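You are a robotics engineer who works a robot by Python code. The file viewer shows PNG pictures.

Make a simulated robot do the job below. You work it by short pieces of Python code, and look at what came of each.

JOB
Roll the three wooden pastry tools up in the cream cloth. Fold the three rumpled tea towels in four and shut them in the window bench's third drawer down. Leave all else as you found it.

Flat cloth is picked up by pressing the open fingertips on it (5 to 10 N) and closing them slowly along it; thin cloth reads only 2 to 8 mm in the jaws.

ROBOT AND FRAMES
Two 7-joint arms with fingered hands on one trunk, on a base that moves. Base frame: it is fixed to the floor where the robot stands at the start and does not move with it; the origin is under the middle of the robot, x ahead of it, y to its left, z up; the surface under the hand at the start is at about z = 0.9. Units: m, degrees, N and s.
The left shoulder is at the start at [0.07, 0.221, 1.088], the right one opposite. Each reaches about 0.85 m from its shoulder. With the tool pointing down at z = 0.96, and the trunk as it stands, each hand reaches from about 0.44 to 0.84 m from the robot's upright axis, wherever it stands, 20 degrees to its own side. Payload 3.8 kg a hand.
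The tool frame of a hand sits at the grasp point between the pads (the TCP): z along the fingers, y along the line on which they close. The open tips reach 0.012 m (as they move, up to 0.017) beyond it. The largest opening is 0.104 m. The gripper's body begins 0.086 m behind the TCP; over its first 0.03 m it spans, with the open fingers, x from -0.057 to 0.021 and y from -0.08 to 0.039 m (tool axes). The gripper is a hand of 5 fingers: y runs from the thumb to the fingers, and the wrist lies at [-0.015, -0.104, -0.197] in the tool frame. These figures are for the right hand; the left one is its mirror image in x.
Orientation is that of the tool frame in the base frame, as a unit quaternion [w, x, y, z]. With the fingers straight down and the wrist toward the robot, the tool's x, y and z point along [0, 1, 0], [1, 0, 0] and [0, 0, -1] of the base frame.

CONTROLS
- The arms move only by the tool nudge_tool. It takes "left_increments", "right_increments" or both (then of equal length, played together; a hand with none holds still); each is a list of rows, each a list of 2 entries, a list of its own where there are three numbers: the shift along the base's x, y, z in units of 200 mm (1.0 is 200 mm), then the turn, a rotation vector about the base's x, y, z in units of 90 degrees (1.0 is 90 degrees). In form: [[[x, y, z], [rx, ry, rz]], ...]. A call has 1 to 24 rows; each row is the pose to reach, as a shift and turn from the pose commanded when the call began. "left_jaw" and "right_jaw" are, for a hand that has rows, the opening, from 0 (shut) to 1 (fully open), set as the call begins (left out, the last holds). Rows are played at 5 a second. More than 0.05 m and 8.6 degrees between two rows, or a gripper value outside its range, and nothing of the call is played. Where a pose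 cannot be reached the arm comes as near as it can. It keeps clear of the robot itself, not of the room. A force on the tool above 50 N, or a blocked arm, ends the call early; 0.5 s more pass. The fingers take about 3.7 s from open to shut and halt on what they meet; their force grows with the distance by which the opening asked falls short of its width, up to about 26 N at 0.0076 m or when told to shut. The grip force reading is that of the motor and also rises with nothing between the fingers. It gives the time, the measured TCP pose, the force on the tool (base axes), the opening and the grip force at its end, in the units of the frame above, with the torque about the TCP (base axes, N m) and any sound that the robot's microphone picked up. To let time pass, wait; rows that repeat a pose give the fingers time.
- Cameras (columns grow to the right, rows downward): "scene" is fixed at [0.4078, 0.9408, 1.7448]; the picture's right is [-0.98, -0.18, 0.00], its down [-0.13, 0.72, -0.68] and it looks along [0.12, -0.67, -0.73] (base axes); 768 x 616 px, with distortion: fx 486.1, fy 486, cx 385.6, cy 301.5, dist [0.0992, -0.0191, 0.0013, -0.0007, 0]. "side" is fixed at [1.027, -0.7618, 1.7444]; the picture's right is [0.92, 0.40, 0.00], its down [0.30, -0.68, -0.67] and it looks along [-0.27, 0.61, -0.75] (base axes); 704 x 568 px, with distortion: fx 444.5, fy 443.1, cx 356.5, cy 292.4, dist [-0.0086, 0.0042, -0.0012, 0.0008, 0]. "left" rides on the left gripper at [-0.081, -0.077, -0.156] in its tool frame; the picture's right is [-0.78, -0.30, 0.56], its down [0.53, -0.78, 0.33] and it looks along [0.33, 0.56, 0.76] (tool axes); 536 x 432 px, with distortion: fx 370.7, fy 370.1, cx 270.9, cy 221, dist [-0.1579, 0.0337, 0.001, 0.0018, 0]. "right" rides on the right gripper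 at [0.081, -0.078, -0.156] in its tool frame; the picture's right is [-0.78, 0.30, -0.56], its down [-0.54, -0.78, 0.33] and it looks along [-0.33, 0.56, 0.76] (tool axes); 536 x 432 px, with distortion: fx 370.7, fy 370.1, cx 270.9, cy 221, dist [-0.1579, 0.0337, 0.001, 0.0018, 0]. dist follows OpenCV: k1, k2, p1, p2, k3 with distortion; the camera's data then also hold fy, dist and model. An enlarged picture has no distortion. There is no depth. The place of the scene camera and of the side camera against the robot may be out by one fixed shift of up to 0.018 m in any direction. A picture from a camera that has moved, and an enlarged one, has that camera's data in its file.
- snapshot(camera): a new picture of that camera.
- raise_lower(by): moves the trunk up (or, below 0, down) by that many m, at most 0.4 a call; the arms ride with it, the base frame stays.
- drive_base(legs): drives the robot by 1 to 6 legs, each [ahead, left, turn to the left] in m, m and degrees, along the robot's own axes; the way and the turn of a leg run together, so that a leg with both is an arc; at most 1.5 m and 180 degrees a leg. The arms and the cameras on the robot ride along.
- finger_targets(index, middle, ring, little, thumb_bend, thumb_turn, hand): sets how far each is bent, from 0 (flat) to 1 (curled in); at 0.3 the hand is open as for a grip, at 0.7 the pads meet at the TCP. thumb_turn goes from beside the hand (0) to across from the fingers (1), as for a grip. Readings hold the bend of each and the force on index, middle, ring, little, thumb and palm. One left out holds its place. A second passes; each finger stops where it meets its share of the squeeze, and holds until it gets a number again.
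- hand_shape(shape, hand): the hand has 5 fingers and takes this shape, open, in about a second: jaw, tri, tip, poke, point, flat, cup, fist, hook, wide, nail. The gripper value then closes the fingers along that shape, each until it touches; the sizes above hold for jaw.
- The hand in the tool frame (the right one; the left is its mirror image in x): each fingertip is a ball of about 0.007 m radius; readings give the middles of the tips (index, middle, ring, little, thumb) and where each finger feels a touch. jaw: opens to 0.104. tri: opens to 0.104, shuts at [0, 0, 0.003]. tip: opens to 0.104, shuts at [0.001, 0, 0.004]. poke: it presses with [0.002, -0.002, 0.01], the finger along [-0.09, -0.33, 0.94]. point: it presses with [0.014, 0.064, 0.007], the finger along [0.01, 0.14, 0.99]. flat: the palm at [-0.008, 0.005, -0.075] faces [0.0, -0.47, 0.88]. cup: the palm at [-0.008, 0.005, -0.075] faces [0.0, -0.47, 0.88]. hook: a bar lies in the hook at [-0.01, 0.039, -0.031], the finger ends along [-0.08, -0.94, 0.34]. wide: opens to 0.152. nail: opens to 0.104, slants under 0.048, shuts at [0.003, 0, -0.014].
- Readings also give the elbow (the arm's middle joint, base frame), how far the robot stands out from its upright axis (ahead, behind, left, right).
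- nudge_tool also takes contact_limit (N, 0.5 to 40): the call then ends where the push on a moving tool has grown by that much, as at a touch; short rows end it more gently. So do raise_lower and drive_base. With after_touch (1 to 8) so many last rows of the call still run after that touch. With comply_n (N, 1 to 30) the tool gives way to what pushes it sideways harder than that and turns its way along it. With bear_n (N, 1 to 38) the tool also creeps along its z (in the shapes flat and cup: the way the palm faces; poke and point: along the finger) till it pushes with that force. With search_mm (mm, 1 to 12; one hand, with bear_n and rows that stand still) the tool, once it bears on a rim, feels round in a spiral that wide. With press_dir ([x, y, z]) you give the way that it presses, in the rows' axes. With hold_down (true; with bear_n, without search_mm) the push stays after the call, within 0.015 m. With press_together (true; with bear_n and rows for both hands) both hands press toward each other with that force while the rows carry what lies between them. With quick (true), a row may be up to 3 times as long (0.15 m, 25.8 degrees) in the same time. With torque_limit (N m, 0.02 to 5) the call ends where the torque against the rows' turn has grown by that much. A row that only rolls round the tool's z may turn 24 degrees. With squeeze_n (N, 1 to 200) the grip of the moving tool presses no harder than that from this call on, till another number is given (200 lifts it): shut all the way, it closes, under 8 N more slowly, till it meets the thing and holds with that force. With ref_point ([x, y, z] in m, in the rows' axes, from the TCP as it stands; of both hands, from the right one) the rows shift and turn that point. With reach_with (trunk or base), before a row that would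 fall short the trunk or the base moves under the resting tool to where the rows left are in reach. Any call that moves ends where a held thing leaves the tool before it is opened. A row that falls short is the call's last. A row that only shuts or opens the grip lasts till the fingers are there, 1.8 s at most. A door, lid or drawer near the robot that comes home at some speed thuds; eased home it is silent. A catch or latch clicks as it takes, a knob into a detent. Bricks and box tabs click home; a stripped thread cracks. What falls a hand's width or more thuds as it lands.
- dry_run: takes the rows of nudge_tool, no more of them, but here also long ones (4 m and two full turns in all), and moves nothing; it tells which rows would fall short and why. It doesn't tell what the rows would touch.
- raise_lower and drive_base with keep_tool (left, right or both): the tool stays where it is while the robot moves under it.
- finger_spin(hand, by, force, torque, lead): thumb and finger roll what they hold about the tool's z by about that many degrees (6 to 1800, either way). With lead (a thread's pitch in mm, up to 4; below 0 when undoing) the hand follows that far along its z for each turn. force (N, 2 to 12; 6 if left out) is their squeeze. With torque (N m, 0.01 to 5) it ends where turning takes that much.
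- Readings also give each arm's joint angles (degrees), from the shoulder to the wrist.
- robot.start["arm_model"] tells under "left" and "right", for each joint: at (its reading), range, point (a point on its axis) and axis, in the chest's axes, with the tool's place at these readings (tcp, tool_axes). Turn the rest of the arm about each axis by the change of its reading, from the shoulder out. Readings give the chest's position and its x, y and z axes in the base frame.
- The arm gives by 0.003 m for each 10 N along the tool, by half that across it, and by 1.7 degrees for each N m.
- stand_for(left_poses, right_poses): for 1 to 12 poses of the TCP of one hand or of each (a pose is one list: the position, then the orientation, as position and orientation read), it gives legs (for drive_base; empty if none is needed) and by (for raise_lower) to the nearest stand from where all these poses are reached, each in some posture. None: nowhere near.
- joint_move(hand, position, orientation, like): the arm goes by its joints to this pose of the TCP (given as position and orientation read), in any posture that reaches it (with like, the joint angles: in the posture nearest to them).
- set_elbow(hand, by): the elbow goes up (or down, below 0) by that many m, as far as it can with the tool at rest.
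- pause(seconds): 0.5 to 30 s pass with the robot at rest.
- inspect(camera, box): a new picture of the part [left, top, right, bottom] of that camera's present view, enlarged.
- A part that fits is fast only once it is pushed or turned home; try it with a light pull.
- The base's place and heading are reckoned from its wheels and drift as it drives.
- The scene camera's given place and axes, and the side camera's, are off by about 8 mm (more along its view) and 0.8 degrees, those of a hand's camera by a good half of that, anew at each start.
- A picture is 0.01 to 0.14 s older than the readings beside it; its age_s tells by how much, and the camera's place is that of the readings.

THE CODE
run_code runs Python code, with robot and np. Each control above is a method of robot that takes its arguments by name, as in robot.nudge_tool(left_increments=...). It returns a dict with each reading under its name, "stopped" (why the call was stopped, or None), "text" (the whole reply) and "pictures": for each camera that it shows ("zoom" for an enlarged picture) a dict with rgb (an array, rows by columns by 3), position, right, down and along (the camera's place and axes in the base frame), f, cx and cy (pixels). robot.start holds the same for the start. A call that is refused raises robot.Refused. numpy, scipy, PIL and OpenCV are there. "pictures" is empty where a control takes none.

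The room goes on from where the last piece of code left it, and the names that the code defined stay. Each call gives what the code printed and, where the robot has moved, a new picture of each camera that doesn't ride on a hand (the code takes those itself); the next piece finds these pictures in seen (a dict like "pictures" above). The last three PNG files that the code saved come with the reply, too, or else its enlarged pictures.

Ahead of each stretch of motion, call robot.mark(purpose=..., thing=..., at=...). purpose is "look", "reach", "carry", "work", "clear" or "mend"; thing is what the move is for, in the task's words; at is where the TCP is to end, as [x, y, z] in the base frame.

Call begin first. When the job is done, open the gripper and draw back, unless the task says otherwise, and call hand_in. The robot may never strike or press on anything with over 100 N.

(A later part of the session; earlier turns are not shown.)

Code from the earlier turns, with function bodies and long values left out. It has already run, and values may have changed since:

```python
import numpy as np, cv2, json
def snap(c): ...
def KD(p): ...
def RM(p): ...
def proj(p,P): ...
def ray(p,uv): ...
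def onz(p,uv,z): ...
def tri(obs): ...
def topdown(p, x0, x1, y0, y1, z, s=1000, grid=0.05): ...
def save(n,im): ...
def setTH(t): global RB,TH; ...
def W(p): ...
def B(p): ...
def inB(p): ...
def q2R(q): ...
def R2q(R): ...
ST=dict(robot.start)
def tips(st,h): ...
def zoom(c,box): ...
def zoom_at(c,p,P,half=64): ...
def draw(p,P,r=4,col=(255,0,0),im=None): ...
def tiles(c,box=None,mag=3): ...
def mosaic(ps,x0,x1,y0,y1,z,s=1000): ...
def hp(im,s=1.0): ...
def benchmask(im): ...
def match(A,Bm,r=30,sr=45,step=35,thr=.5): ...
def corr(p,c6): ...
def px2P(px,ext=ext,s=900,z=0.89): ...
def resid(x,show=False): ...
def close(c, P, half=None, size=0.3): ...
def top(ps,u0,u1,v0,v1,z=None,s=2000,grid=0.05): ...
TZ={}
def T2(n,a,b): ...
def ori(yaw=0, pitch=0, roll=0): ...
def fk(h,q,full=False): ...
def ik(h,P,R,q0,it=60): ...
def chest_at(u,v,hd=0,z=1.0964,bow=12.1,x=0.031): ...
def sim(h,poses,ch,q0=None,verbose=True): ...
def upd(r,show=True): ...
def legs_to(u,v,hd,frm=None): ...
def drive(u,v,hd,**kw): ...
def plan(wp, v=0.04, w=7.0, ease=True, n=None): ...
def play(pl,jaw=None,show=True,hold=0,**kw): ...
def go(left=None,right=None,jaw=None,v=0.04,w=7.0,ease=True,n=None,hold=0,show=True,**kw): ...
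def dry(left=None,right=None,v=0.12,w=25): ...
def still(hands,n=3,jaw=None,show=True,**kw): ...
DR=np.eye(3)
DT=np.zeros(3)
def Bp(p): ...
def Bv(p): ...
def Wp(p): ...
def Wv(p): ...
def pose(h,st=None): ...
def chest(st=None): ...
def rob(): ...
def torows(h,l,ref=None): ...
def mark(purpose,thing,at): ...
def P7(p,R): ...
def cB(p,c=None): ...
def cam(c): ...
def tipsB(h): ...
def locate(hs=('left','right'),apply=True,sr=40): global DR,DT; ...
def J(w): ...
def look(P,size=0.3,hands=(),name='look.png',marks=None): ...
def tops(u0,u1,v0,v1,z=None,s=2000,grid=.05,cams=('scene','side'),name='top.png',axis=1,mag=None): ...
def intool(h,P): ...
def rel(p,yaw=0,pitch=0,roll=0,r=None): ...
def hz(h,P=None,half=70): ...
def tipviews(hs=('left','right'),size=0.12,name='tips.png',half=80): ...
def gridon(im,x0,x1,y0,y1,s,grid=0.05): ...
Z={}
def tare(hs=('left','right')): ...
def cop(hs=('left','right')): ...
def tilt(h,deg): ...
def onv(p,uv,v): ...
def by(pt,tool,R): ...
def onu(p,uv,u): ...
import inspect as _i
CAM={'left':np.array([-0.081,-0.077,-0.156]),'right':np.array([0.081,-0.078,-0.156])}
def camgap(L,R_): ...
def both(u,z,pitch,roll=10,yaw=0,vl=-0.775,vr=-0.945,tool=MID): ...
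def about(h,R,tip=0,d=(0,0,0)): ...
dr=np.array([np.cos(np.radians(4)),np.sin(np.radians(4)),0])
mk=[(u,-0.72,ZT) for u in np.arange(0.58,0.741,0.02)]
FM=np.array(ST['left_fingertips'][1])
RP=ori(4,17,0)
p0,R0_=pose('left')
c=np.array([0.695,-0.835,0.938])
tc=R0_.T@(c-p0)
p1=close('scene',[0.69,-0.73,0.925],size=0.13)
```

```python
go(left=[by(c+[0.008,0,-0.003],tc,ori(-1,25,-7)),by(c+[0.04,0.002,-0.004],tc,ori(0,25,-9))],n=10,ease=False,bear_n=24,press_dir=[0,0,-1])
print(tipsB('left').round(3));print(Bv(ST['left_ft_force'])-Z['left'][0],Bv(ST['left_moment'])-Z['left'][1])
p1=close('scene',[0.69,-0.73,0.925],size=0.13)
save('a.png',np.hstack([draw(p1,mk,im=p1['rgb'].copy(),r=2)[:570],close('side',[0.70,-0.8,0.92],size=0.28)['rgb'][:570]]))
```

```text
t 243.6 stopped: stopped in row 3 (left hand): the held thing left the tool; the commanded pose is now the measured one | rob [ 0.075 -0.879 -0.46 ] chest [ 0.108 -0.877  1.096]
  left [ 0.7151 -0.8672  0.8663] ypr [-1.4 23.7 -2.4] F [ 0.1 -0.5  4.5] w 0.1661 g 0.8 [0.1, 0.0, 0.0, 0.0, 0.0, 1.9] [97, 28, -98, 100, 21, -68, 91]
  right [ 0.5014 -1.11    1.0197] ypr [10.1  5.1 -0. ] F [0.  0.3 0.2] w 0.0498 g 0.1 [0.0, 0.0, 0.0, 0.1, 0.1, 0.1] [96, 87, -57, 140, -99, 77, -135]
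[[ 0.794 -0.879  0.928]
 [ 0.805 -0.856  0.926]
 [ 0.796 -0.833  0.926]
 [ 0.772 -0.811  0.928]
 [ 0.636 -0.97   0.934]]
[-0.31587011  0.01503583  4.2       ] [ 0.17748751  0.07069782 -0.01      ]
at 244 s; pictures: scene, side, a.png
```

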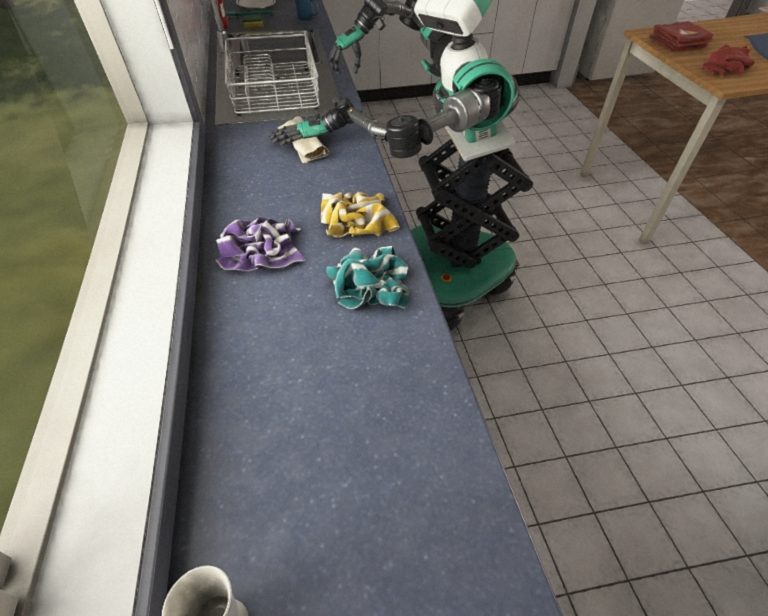

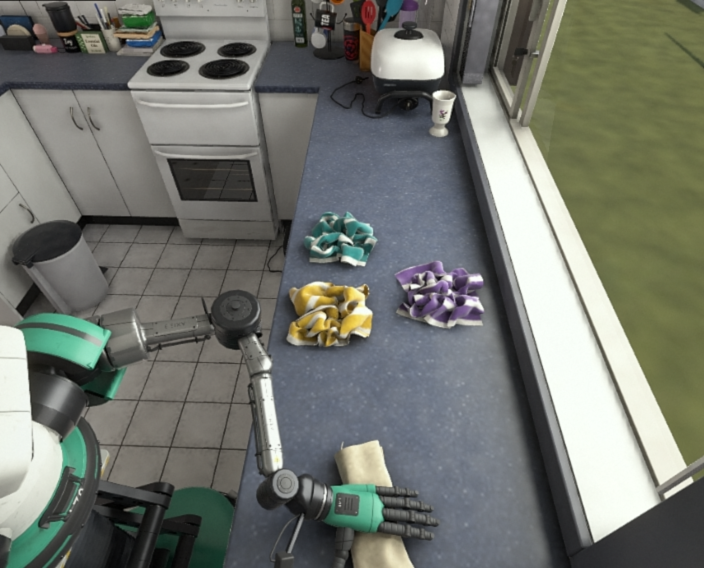

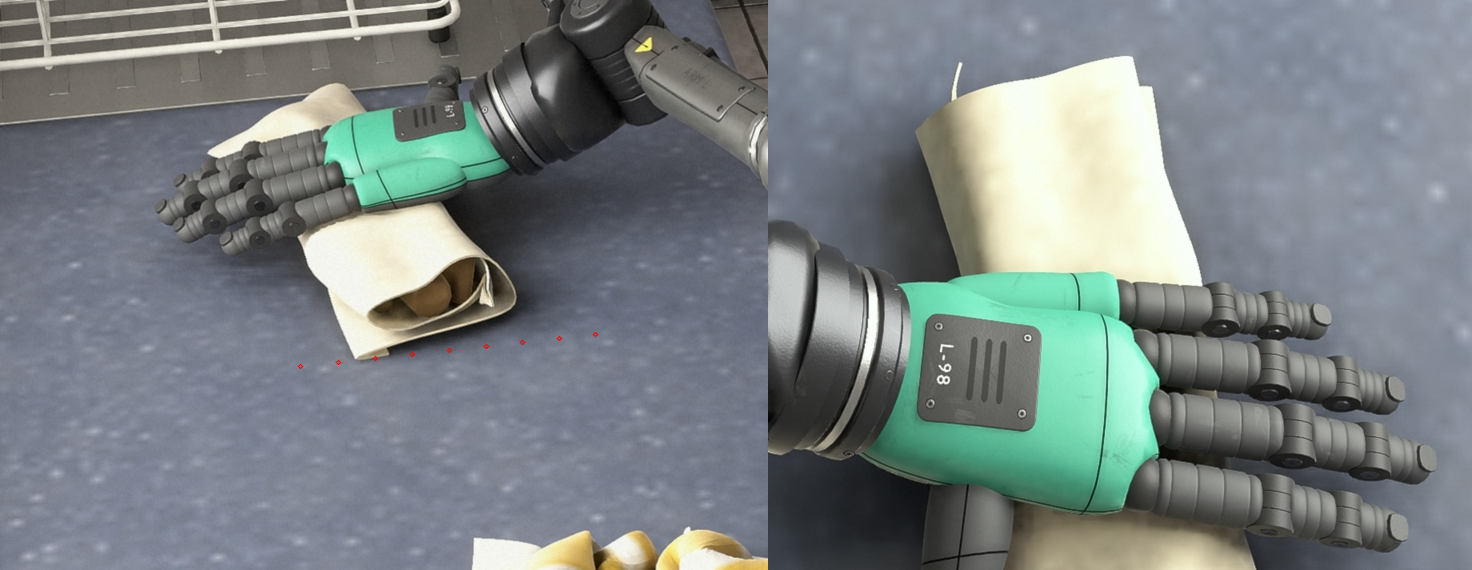

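```python
FM=np.array(ST['left_fingertips'][1]); RP=ori(10,22,-8)
tg=by([0.755,-0.835,0.965],FM,RP)
for i in range(3):
    p0=pose('left')[0]
    r=go(left=([(p0+[-0.004,0,0.022],None)] if p0[2]<0.875 else [])+[tg],v=0.03,show=False)
    if not r['stopped']: break
p1=close('scene',[0.69,-0.73,0.925],size=0.13)
save('a.png',draw(p1,mk,im=p1['rgb'].copy(),r=2))
o=tops(0.56,0.82,-1.04,-0.68,z=0.92,s=2000,grid=.02,cams=('side','right'),axis=0)
```

```text
at 246 s; pictures: scene, side, a.png, top.png
```

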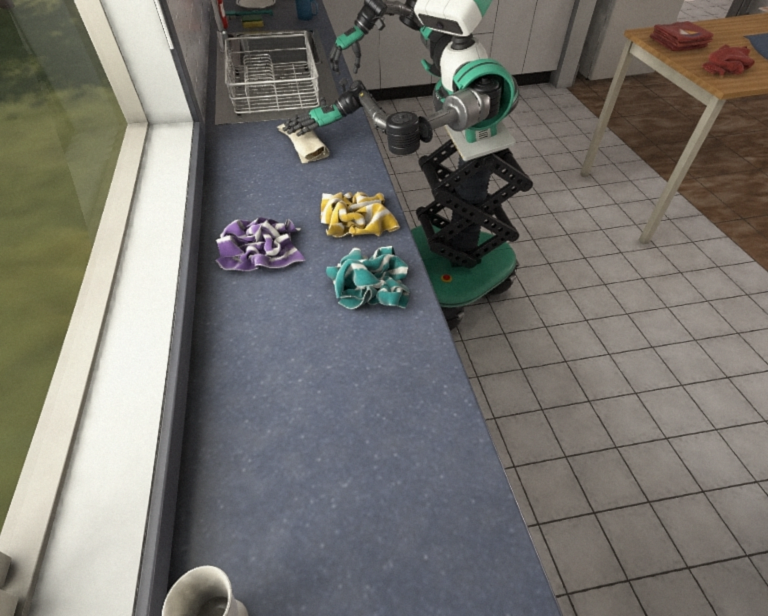

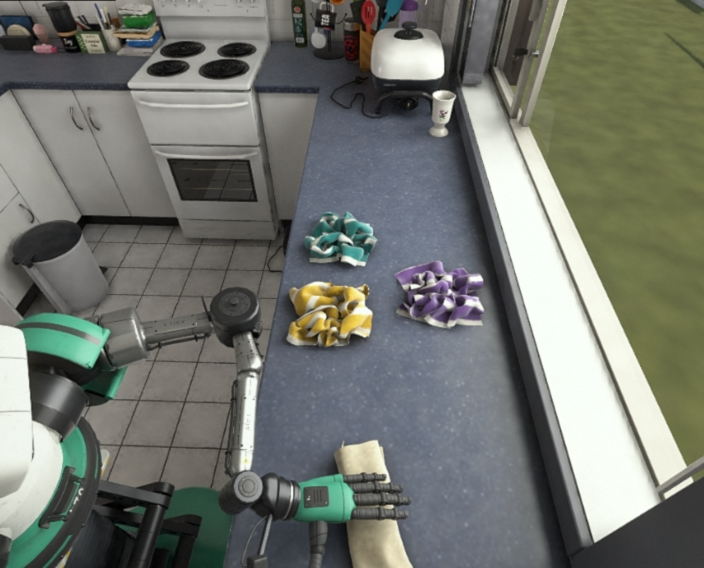

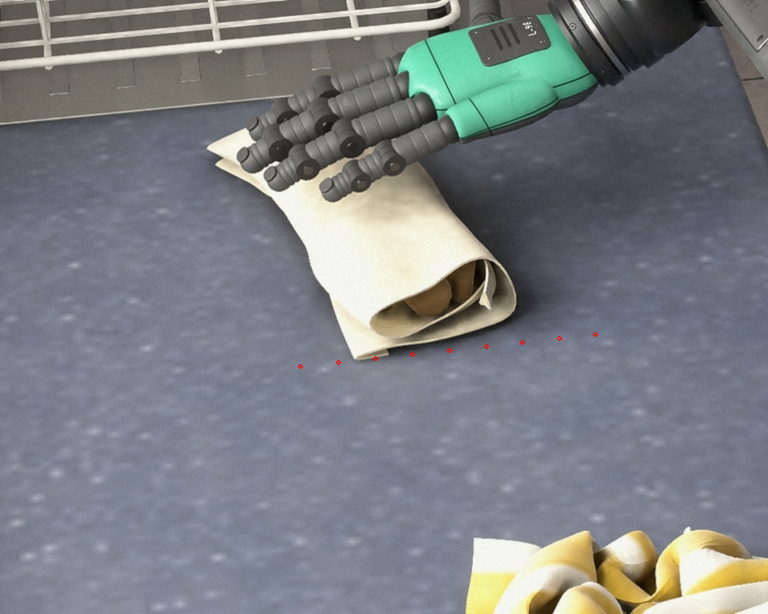

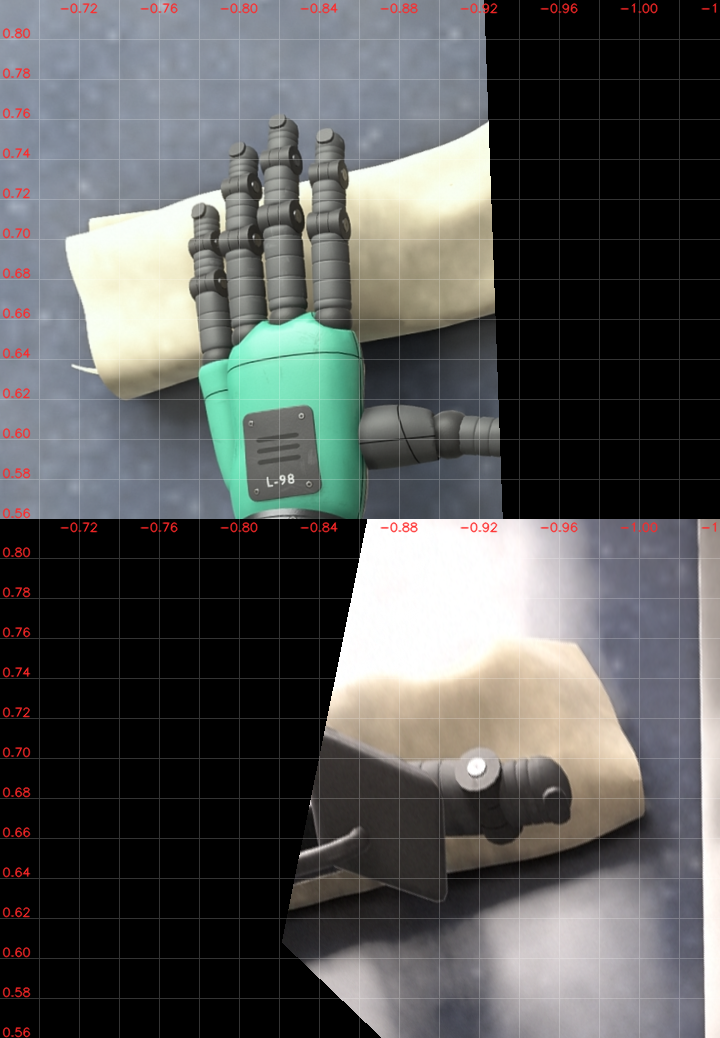

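```python
for nm,P in (('teal',[0.595,-0.14,0.92]),('yellow',[0.58,-0.41,0.92]),('purple',[0.855,-0.33,0.92])):
    a=close('scene',P,size=0.29);b=close('side',P,size=0.29)
    TZ[nm]=(a,b)
    save(nm+'.png',np.hstack([a['rgb'][:570],b['rgb'][:570]]))
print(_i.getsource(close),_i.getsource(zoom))
```

```text
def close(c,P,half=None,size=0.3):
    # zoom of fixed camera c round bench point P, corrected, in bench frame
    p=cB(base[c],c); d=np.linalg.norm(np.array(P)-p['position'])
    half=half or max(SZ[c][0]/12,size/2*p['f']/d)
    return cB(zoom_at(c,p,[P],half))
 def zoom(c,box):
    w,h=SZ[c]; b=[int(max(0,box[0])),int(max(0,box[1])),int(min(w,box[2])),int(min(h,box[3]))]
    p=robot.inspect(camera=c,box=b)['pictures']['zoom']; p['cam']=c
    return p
at 246 s; pictures: teal.png, yellow.png, purple.png
```

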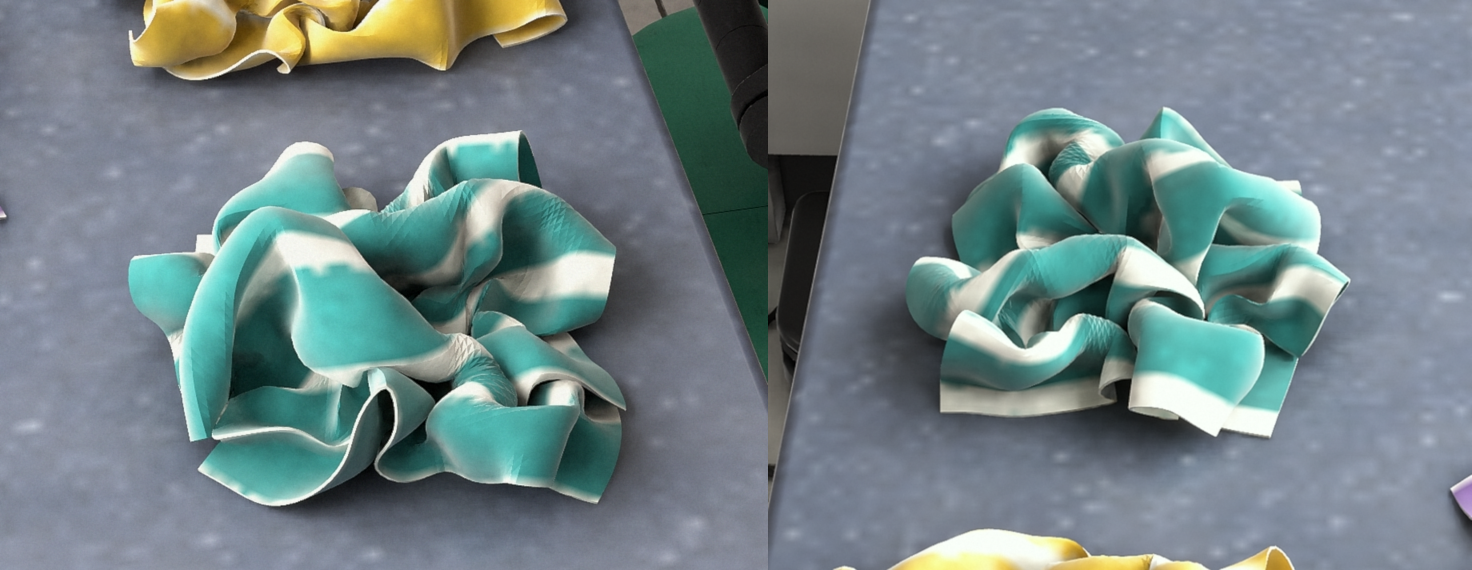

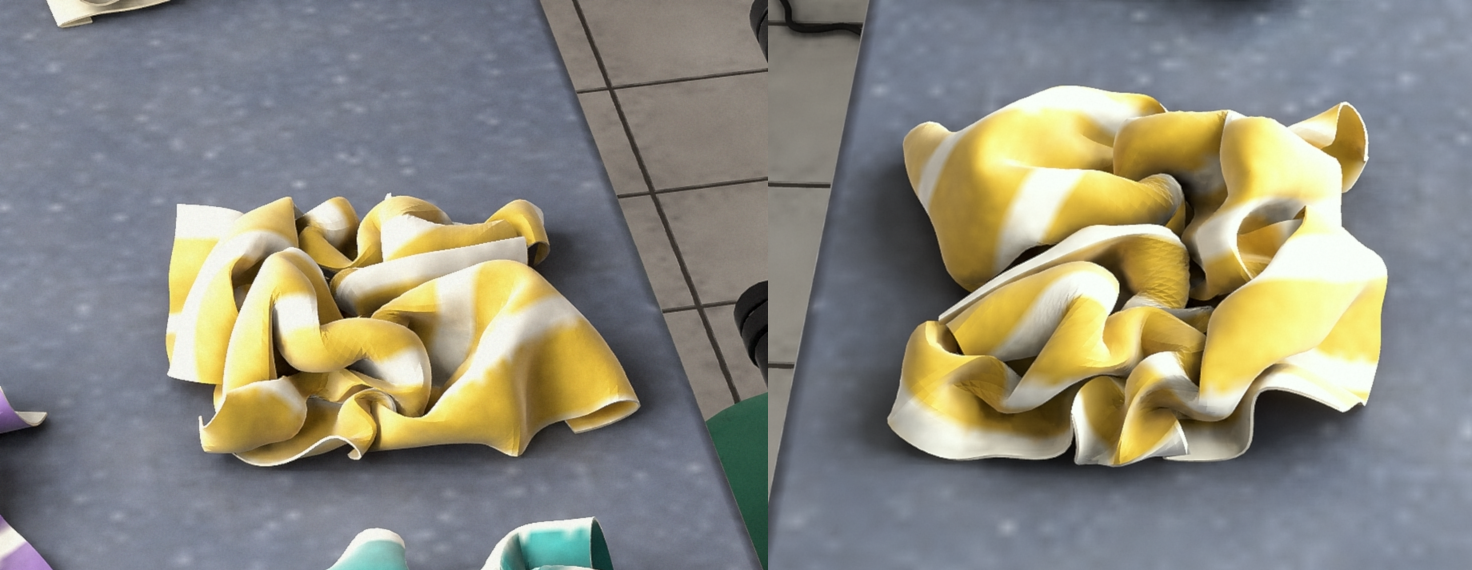

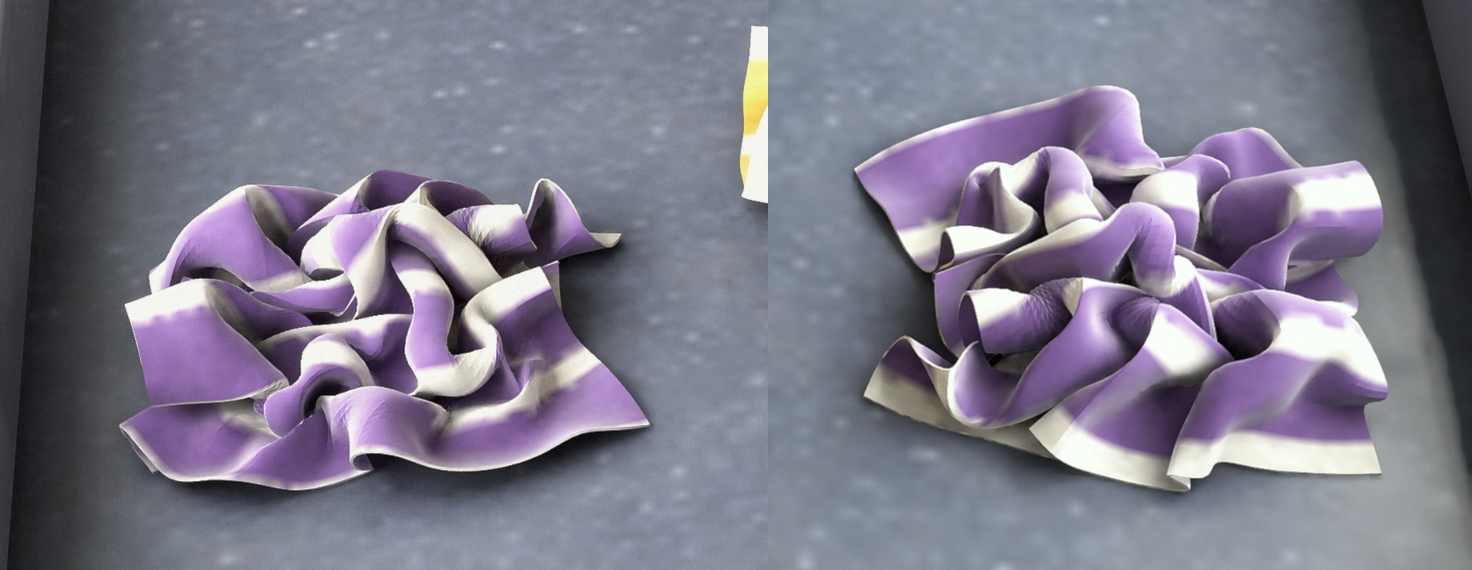

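```python
a,b=TZ['teal']
for nm,p,uv in (('NL',a,(600,503)),('FL',a,(198,470)),('NR',b,(940-768,411)),('FR',b,(1272-768,437))):
    print(nm,onz(p,uv,0.905).round(3))
ims=[]
for P in ([0.53,-0.05,0.92],[0.53,-0.235,0.92]):
    row=[]
    for c in('scene','side'):
        p=close(c,P,size=0.1); q=proj(p,[P])[0].astype(int); im=p['rgb']
        x0,y0=max(0,q[0]-180),max(0,q[1]-150); row.append(cv2.resize(im[y0:y0+300,x0:x0+360],None,fx=2,fy=2,interpolation=cv2.INTER_CUBIC))
    ims.append(np.hstack(row))
save('a.png',np.vstack(ims))
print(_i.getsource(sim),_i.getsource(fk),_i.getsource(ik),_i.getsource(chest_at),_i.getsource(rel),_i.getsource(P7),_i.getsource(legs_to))
```

```text
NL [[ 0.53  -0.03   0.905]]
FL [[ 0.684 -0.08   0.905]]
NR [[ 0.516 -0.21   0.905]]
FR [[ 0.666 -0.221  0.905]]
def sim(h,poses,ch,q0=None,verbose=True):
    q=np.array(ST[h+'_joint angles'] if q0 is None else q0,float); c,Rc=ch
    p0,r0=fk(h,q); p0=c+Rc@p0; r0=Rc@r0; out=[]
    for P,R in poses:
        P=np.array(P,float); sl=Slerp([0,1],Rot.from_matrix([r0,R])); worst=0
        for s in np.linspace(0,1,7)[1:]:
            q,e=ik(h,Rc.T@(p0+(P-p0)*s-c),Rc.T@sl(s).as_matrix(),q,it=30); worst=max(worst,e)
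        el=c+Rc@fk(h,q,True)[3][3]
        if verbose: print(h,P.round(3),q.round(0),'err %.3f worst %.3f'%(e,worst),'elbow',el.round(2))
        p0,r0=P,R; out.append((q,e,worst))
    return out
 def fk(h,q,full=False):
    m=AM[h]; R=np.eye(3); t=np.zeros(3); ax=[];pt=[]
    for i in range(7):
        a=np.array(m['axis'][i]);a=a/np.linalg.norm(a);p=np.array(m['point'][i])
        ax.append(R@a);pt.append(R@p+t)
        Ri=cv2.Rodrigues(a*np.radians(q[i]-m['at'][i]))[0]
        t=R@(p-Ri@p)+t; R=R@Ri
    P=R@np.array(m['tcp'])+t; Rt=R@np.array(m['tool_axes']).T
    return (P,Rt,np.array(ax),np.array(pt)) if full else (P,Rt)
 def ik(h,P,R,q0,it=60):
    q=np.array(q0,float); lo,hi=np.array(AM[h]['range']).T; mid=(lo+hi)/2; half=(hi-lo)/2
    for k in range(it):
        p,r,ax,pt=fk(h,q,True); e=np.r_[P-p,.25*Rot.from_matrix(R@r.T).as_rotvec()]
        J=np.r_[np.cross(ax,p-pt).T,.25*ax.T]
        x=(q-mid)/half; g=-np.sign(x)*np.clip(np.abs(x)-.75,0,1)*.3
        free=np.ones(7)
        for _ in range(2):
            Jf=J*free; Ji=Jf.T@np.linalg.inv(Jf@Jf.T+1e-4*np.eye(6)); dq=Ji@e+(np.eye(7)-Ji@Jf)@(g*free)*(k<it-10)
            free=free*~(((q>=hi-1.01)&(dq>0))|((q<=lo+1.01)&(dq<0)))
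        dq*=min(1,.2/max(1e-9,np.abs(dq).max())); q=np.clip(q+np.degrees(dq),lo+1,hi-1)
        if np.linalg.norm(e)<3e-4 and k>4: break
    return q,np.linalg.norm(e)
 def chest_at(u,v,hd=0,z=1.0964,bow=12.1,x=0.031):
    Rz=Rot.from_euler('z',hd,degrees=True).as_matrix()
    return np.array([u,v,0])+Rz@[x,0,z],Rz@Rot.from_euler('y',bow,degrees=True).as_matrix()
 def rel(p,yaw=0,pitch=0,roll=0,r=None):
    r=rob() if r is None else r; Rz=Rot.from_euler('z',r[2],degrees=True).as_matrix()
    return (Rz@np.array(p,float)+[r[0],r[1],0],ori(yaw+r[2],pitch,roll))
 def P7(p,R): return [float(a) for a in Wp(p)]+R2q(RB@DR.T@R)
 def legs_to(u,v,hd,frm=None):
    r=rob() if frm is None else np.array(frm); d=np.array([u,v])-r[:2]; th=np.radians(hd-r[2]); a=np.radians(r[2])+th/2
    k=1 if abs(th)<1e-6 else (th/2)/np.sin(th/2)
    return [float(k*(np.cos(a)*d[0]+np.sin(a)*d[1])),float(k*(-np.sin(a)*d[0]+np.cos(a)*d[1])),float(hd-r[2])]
at 246 s; pictures: a.png
```

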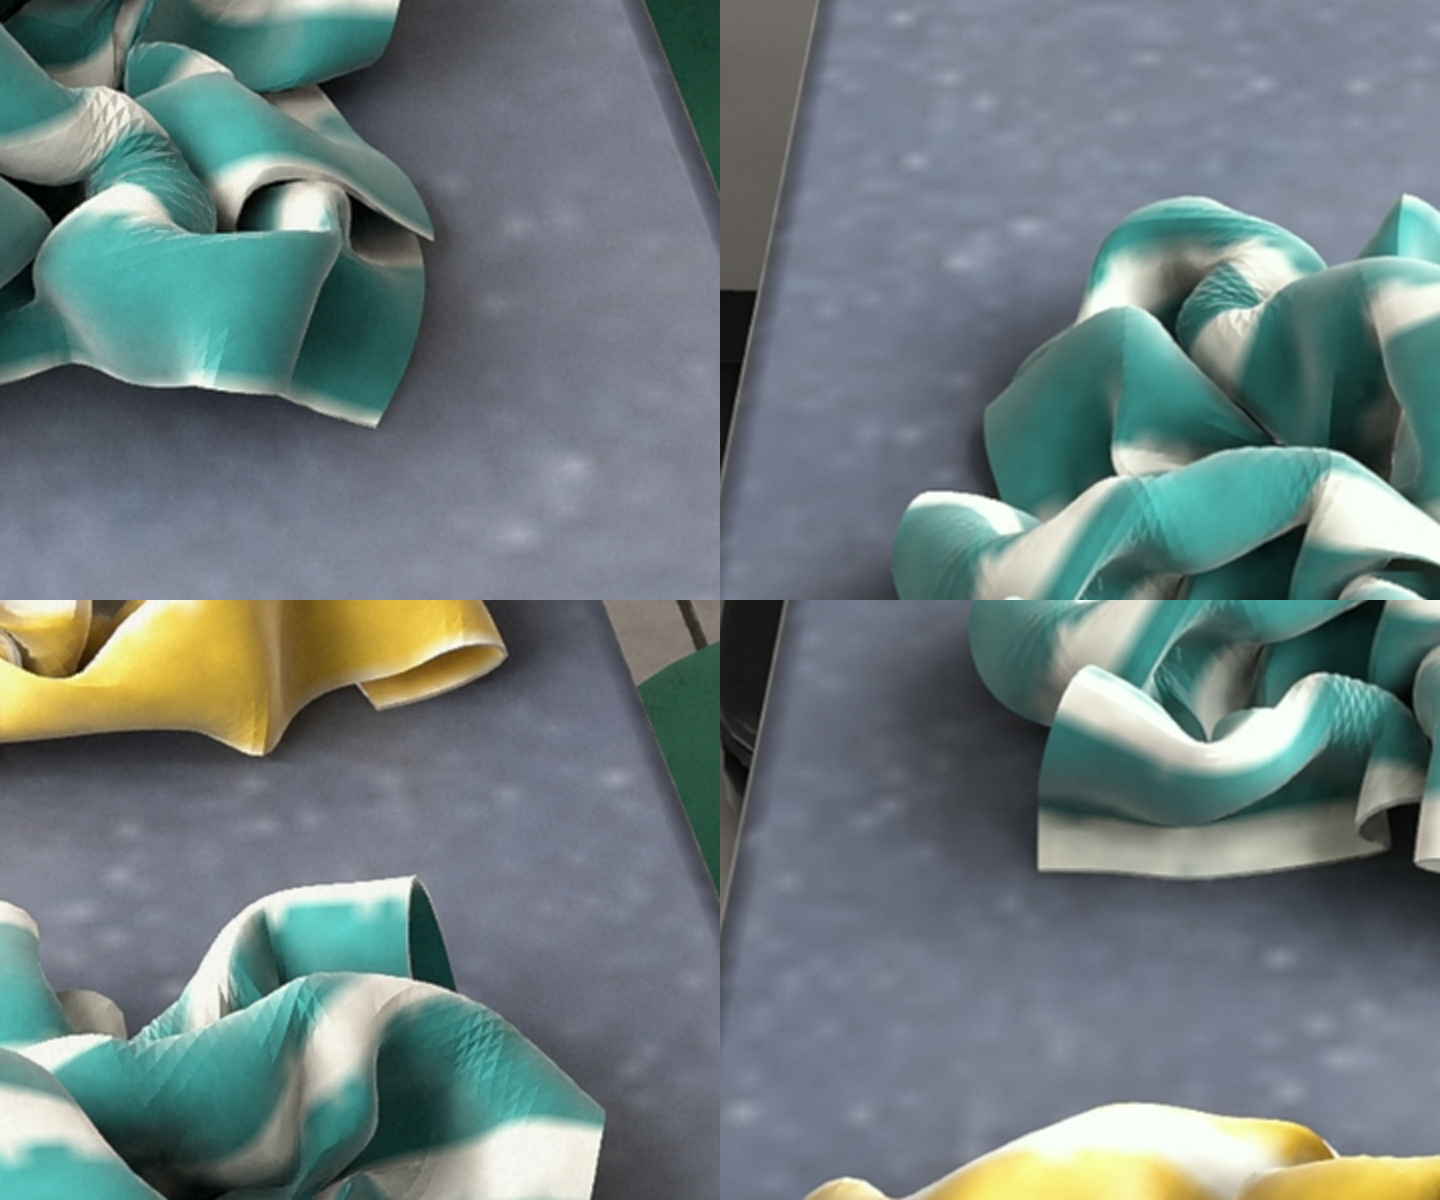

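```python
qL=[104,45,-86,110,45,-75,75]
for ru in(0.0,0.04):
    print('robot u',ru)
    ch=chest_at(ru,-0.06)
    sim('left',[([0.47,-0.04,1.0],ori(-20,40)),([0.535,-0.05,0.925],ori(-20,45)),([0.53,0.25,1.3],ori(-10,45)),([0.78,0.25,1.1],ori(-10,30)),([0.53,0.25,0.93],ori(-10,45))],ch,q0=qL)
    sim('right',[([0.47,-0.26,1.0],ori(20,40)),([0.525,-0.2,0.925],ori(20,45)),([0.53,-0.18,1.3],ori(10,45)),([0.78,-0.18,1.1],ori(10,30)),([0.53,-0.18,0.93],ori(10,45))],ch,q0=qL)
```

```text
robot u 0.0
left [ 0.47 -0.04  1.  ] [102.  50. -90. 143.  14. -74.  86.] err 0.013 worst 0.013 elbow [0.28 0.37 1.09]
left [ 0.535 -0.05   0.925] [ 92.  48. -99. 131. -11. -64.  95.] err 0.000 worst 0.004 elbow [0.28 0.36 1.04]
left [0.53 0.25 1.3 ] [135.  80. -74. 111.  79. -58.  29.] err 0.000 worst 0.000 elbow [0.13 0.44 1.14]
left [0.78 0.25 1.1 ] [114.  48. -87.  63.  83. -38.  10.] err 0.000 worst 0.000 elbow [0.28 0.36 1.14]
left [0.53 0.25 0.93] [  95.  101. -102.  133.  -26.  -24.  108.] err 0.000 worst 0.000 elbow [0.04 0.45 1.09]
right [ 0.47 -0.26  1.  ] [ 92.  98. -81. 143.  34. -25.  61.] err 0.029 worst 0.029 elbow [ 0.06 -0.57  1.1 ]
right [ 0.525 -0.2    0.925] [ 77.  77. -85. 138. -17. -42.  94.] err 0.000 worst 0.025 elbow [ 0.15 -0.56  1.05]
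right [ 0.53 -0.18  1.3 ] [125.  52. -62. 116.  56. -77.  55.] err 0.000 worst 0.000 elbow [ 0.25 -0.49  1.18]
right [ 0.78 -0.18  1.1 ] [108.  30. -76.  69.  52. -49.  38.] err 0.000 worst 0.000 elbow [ 0.33 -0.4   1.12]
right [ 0.53 -0.18  0.93] [ 76.  66. -84. 139. -13. -63.  90.] err 0.000 worst 0.000 elbow [ 0.2  -0.54  1.03]
robot u 0.04
left [ 0.47 -0.04  1.  ] [106.  43. -91. 143.  20. -82.  87.] err 0.045 worst 0.045 elbow [0.34 0.34 1.1 ]
left [ 0.535 -0.05   0.925] [ 104.   46. -113.  138.  -12.  -72.  104.] err 0.000 worst 0.037 elbow [0.33 0.35 1.09]
left [0.53 0.25 1.3 ] [149.  85. -84. 117.  83. -60.  30.] err 0.000 worst 0.025 elbow [0.15 0.45 1.13]
left [0.78 0.25 1.1 ] [123.  56. -99.  77.  82. -36.  19.] err 0.000 worst 0.000 elbow [0.29 0.39 1.15]
left [0.53 0.25 0.93] [ 116.  112. -122.  140.  -18.  -20.   92.] err 0.000 worst 0.000 elbow [0.03 0.44 1.05]
right [ 0.47 -0.26  1.  ] [ 80. 106. -69. 143.  52. -15.  46.] err 0.059 worst 0.059 elbow [ 0.07 -0.57  1.12]
right [ 0.525 -0.2    0.925] [ 41.  79. -53. 143. -19. -40.  91.] err 0.014 worst 0.056 elbow [ 0.16 -0.56  1.03]
right [ 0.53 -0.18  1.3 ] [105.  40. -35. 122.  47. -96.  47.] err 0.000 worst 0.033 elbow [ 0.34 -0.46  1.13]
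right [ 0.78 -0.18  1.1 ] [ 91.  30. -51.  82.  38. -63.  33.] err 0.000 worst 0.000 elbow [ 0.37 -0.41  1.06]
right [ 0.53 -0.18  0.93] [ 40.  61. -52. 143. -18. -62.  76.] err 0.018 worst 0.018 elbow [ 0.2  -0.53  0.95]
at 246 s; pictures: none, as the robot has not moved
```

```python
tg=rel([0.50,0.12,1.04],-15,38)
mark('clear','cream cloth',tg[0])
go(left=[(pose('left')[0]+[-0.02,0.01,0.05],None),tg],show=False)
upd(robot.hand_shape(shape='jaw',hand='left'),False)
cs=look([0.69,-0.86,0.92],0.36)
mark('reach','teal tea towel',[0.47,0.04,1.04])
drive(-0.03,-0.08,0)
locate(apply=False)
```

```text
t 253.9 stopped: None | rob [-0.034 -0.073 -0.46 ] chest [-0.    -0.073  1.097]
  left [0.4732 0.0334 1.0389] ypr [-13.7  36.5  -0.6] F [ 0.2 -0.5  0. ] w 0.104 g 0.0 [0.0, 0.1, 0.1, 0.1, 0.1, 0.1] [106, 68, -83, 144, 30, -66, 77]
  right [ 0.3928 -0.307   1.0195] ypr [9.9 5.1 0. ] F [ 0.3 -0.3  0. ] w 0.0498 g 0.1 [0.0, 0.1, 0.0, 0.0, 0.0, 0.1] [96, 87, -58, 140, -99, 77, -135]
left n 221 inl 166 shift [-0.0061 -0.0162] at [0.89 0.02] rot -0.53 scale 0.9781
right n 14 inl 14 shift [ 0.0124 -0.0095] at [ 0.88 -0.18] rot -0.37 scale 1.0057
fit rot 0.12 shift [-0.0047 -0.0157] rms 0.0045
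at 254 s; pictures: scene, side, look.png
```

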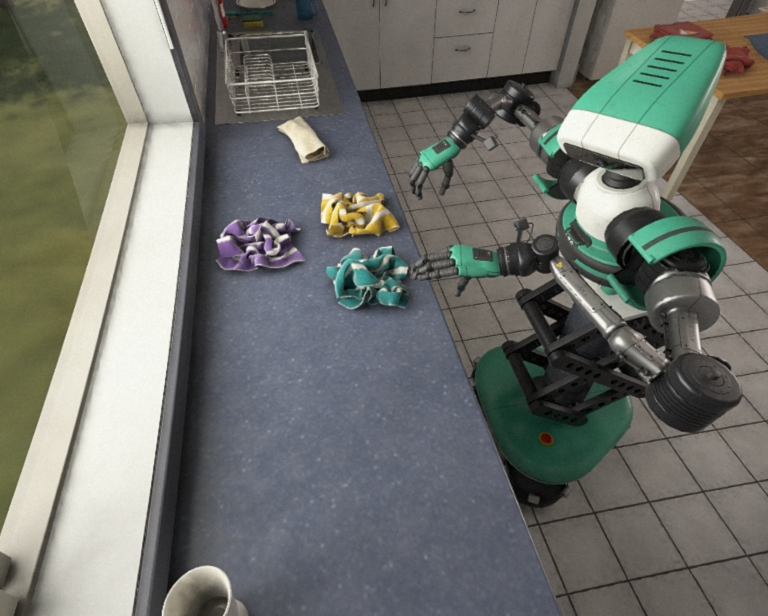

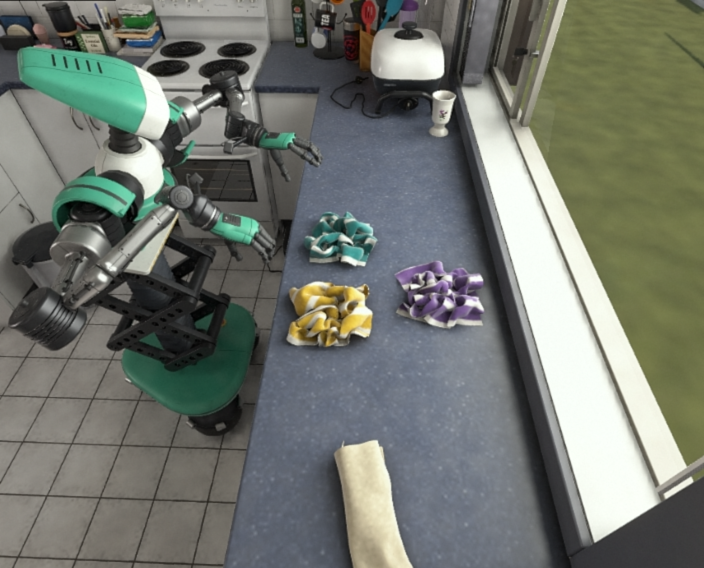

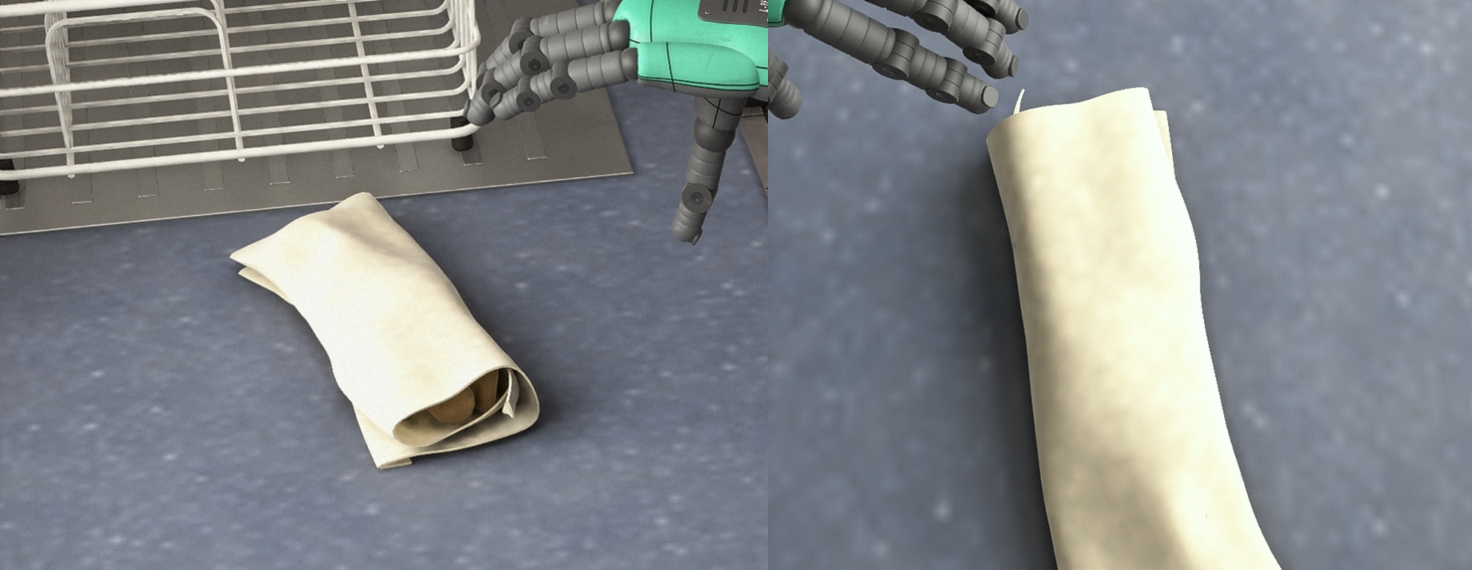

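```python
c,Rc=chest(); q0=np.array(ST['right_joint angles'])
TP,TRo=np.array([0.50,-0.26,1.02]),ori(20,38)
q1,e=ik('right',Rc.T@(TP-c),Rc.T@TRo,[85,75,-85,138,10,-50,80]); print(q1.round(),e)
for s in np.linspace(0,1,11):
    P,R,ax,pt=fk('right',q0+(q1-q0)*s,True); print((c+Rc@P).round(2),'wrist',(c+Rc@pt[6]).round(2),'cam',(c+Rc@(P+R@CAM['right'])).round(2))
```

```text
[ 96.  86. -79. 138.  35. -37.  62.] 2.0597487322187577e-05
[ 0.39 -0.31  1.02] wrist [ 0.31 -0.34  1.17] cam [ 0.29 -0.24  1.17]
[ 0.37 -0.23  1.03] wrist [ 0.31 -0.32  1.16] cam [ 0.3  -0.24  1.21]
[ 0.36 -0.18  1.06] wrist [ 0.31 -0.31  1.15] cam [ 0.33 -0.26  1.23]
[ 0.35 -0.14  1.1 ] wrist [ 0.31 -0.3   1.15] cam [ 0.37 -0.29  1.23]
[ 0.37 -0.13  1.15] wrist [ 0.31 -0.29  1.16] cam [ 0.4  -0.32  1.2 ]
[ 0.4  -0.15  1.18] wrist [ 0.32 -0.29  1.16] cam [ 0.41 -0.33  1.15]
[ 0.44 -0.17  1.19] wrist [ 0.33 -0.3   1.16] cam [ 0.39 -0.33  1.09]
[ 0.48 -0.2   1.17] wrist [ 0.34 -0.3   1.15] cam [ 0.36 -0.31  1.06]
[ 0.5  -0.23  1.13] wrist [ 0.35 -0.31  1.14] cam [ 0.33 -0.28  1.05]
[ 0.51 -0.25  1.07] wrist [ 0.36 -0.32  1.12] cam [ 0.32 -0.25  1.07]
[ 0.5  -0.26  1.02] wrist [ 0.36 -0.33  1.1 ] cam [ 0.32 -0.24  1.09]
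at 254 s; pictures: none, as the robot has not moved
```

```python
mark('reach','teal tea towel',TP)
q=P7(TP,TRo)
upd(robot.joint_move(hand='right',position=q[:3],orientation=q[3:],like=[float(x) for x in q1]))
def tipreg(name='a.png',hs=('left','right'),size=0.12):
    global TRG
    rows=[];TRG={}
    for h in hs:
        t=tipsB(h); row=[]
        for c in('scene','side'):
            p=close(c,t.mean(0),size=size); TRG[h,c]=p; q=proj(p,[t.mean(0)])[0].astype(int)
            im=draw(p,list(t),im=p['rgb'].copy(),r=2); row.append(im[:570])
        rows.append(np.hstack(row))
    save(name,np.vstack(rows))
tipreg()
```

```text
t 257.8 stopped: None | rob [-0.034 -0.073 -0.46 ] chest [ 0.    -0.072  1.098]
  left [0.4735 0.0341 1.0388] ypr [-13.7  36.5  -0.7] F [ 0.1 -0.5  0. ] w 0.104 g 0.0 [0.0, 0.0, 0.1, 0.0, 0.0, 0.0] [106, 68, -83, 144, 30, -66, 77]
  right [ 0.5002 -0.26    1.0203] ypr [20.  37.9  0.3] F [1.7 1.  0.5] w 0.0498 g 0.1 [0.0, 0.0, 0.0, 0.0, 0.0, 0.0] [88, 86, -71, 138, 35, -37, 61]
at 258 s; pictures: scene, side, a.png
```

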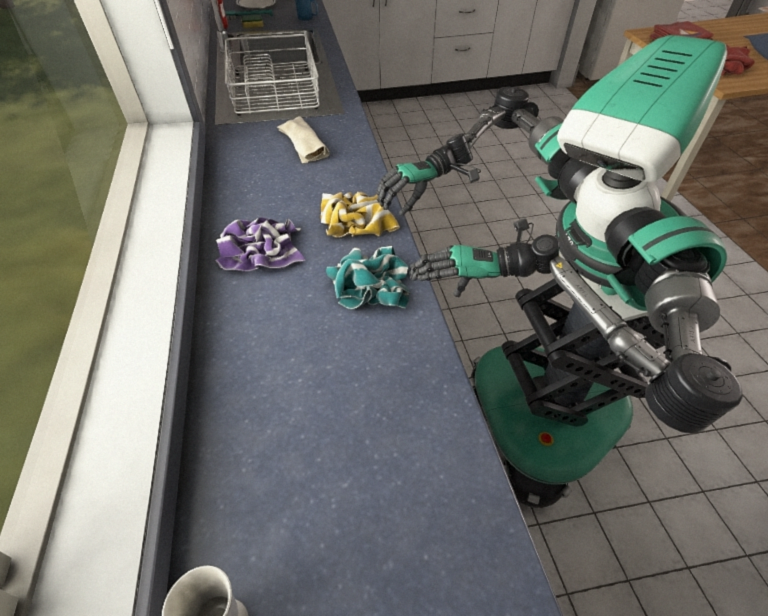

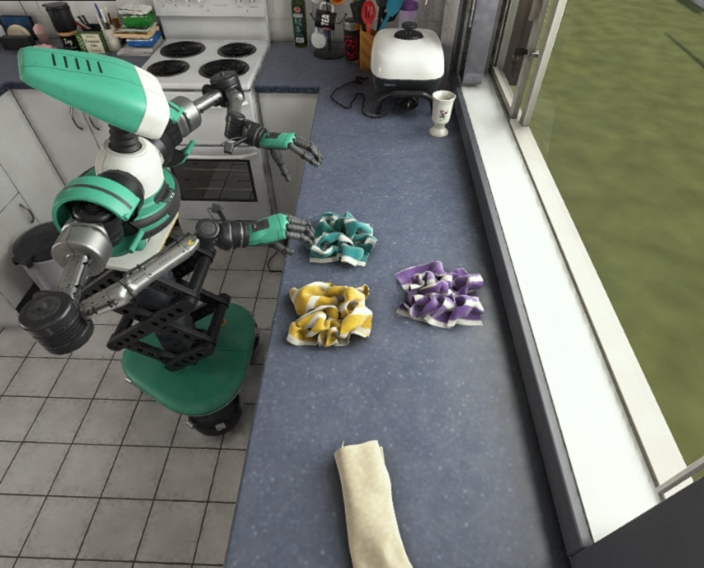

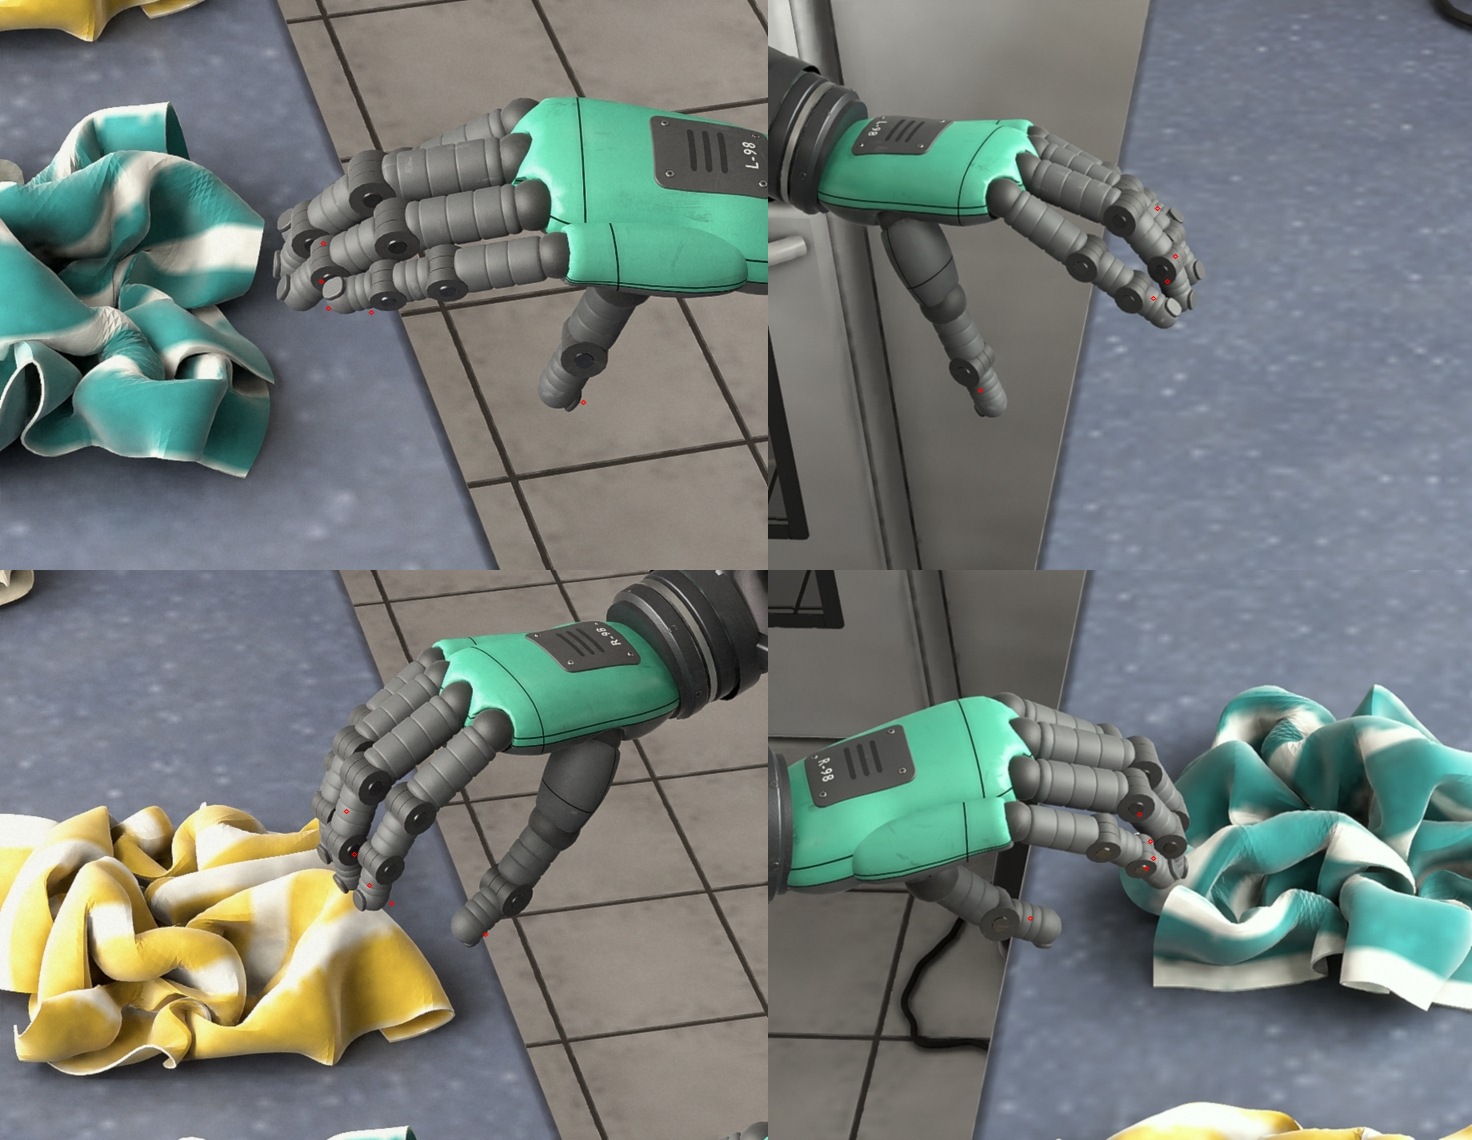

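```python
def fixreg(obs,tip=4,apply=True):
    global DT,DR
    d={}
    for h,(a,b) in obs.items():
        X,res=tri([(TRG[h,'scene'],a),(TRG[h,'side'],b)]); d[h]=X-tipsB(h)[tip]; print(h,'offset',d[h].round(4),res)
    m=np.mean(list(d.values()),0); m[2]=0
    if apply: DT=DT+m
    return d
fixreg({'left':((557,390),(991-768,402)),'right':((468,926-570),(1046-768,929-570))})
print(rob())
mark('reach','teal tea towel',[0.49,-0.05,0.965])
go(left=[([0.492,-0.04,0.975],ori(-20,38))],right=[([0.492,-0.225,0.975],ori(20,38))],jaw={'left':J(0.04),'right':J(0.04)},v=0.025)
save('hands.png',np.hstack([cv2.resize(cam(h)['rgb'],None,fx=1.35,fy=1.35,interpolation=cv2.INTER_CUBIC) for h in('left','right')]))
```

```text
left offset [ 0.0067 -0.0085 -0.0009] [0.0001 0.0001]
right offset [ 0.0067 -0.0065  0.0003] [0.0008 0.0008]
[-0.02692479 -0.08019302 -0.46024506]
t 259.5 stopped: None | rob [-0.027 -0.08  -0.46 ] chest [ 0.007 -0.079  1.097]
  left [ 0.4917 -0.0399  0.9752] ypr [-19.8  37.7   0.3] F [ 0.4 -0.5 -0.1] w 0.0398 g 0.0 [0.0, 0.1, 0.0, 0.1, 0.1, 0.0] [97, 56, -90, 138, 12, -64, 83]
  right [ 0.4922 -0.2246  0.9749] ypr [20.  38.3 -0.2] F [1.7 0.6 0.7] w 0.0413 g 0.0 [0.0, 0.1, 0.0, 0.0, 0.0, 0.1] [86, 80, -79, 142, 15, -44, 75]
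at 259 s; pictures: scene, side, hands.png
```

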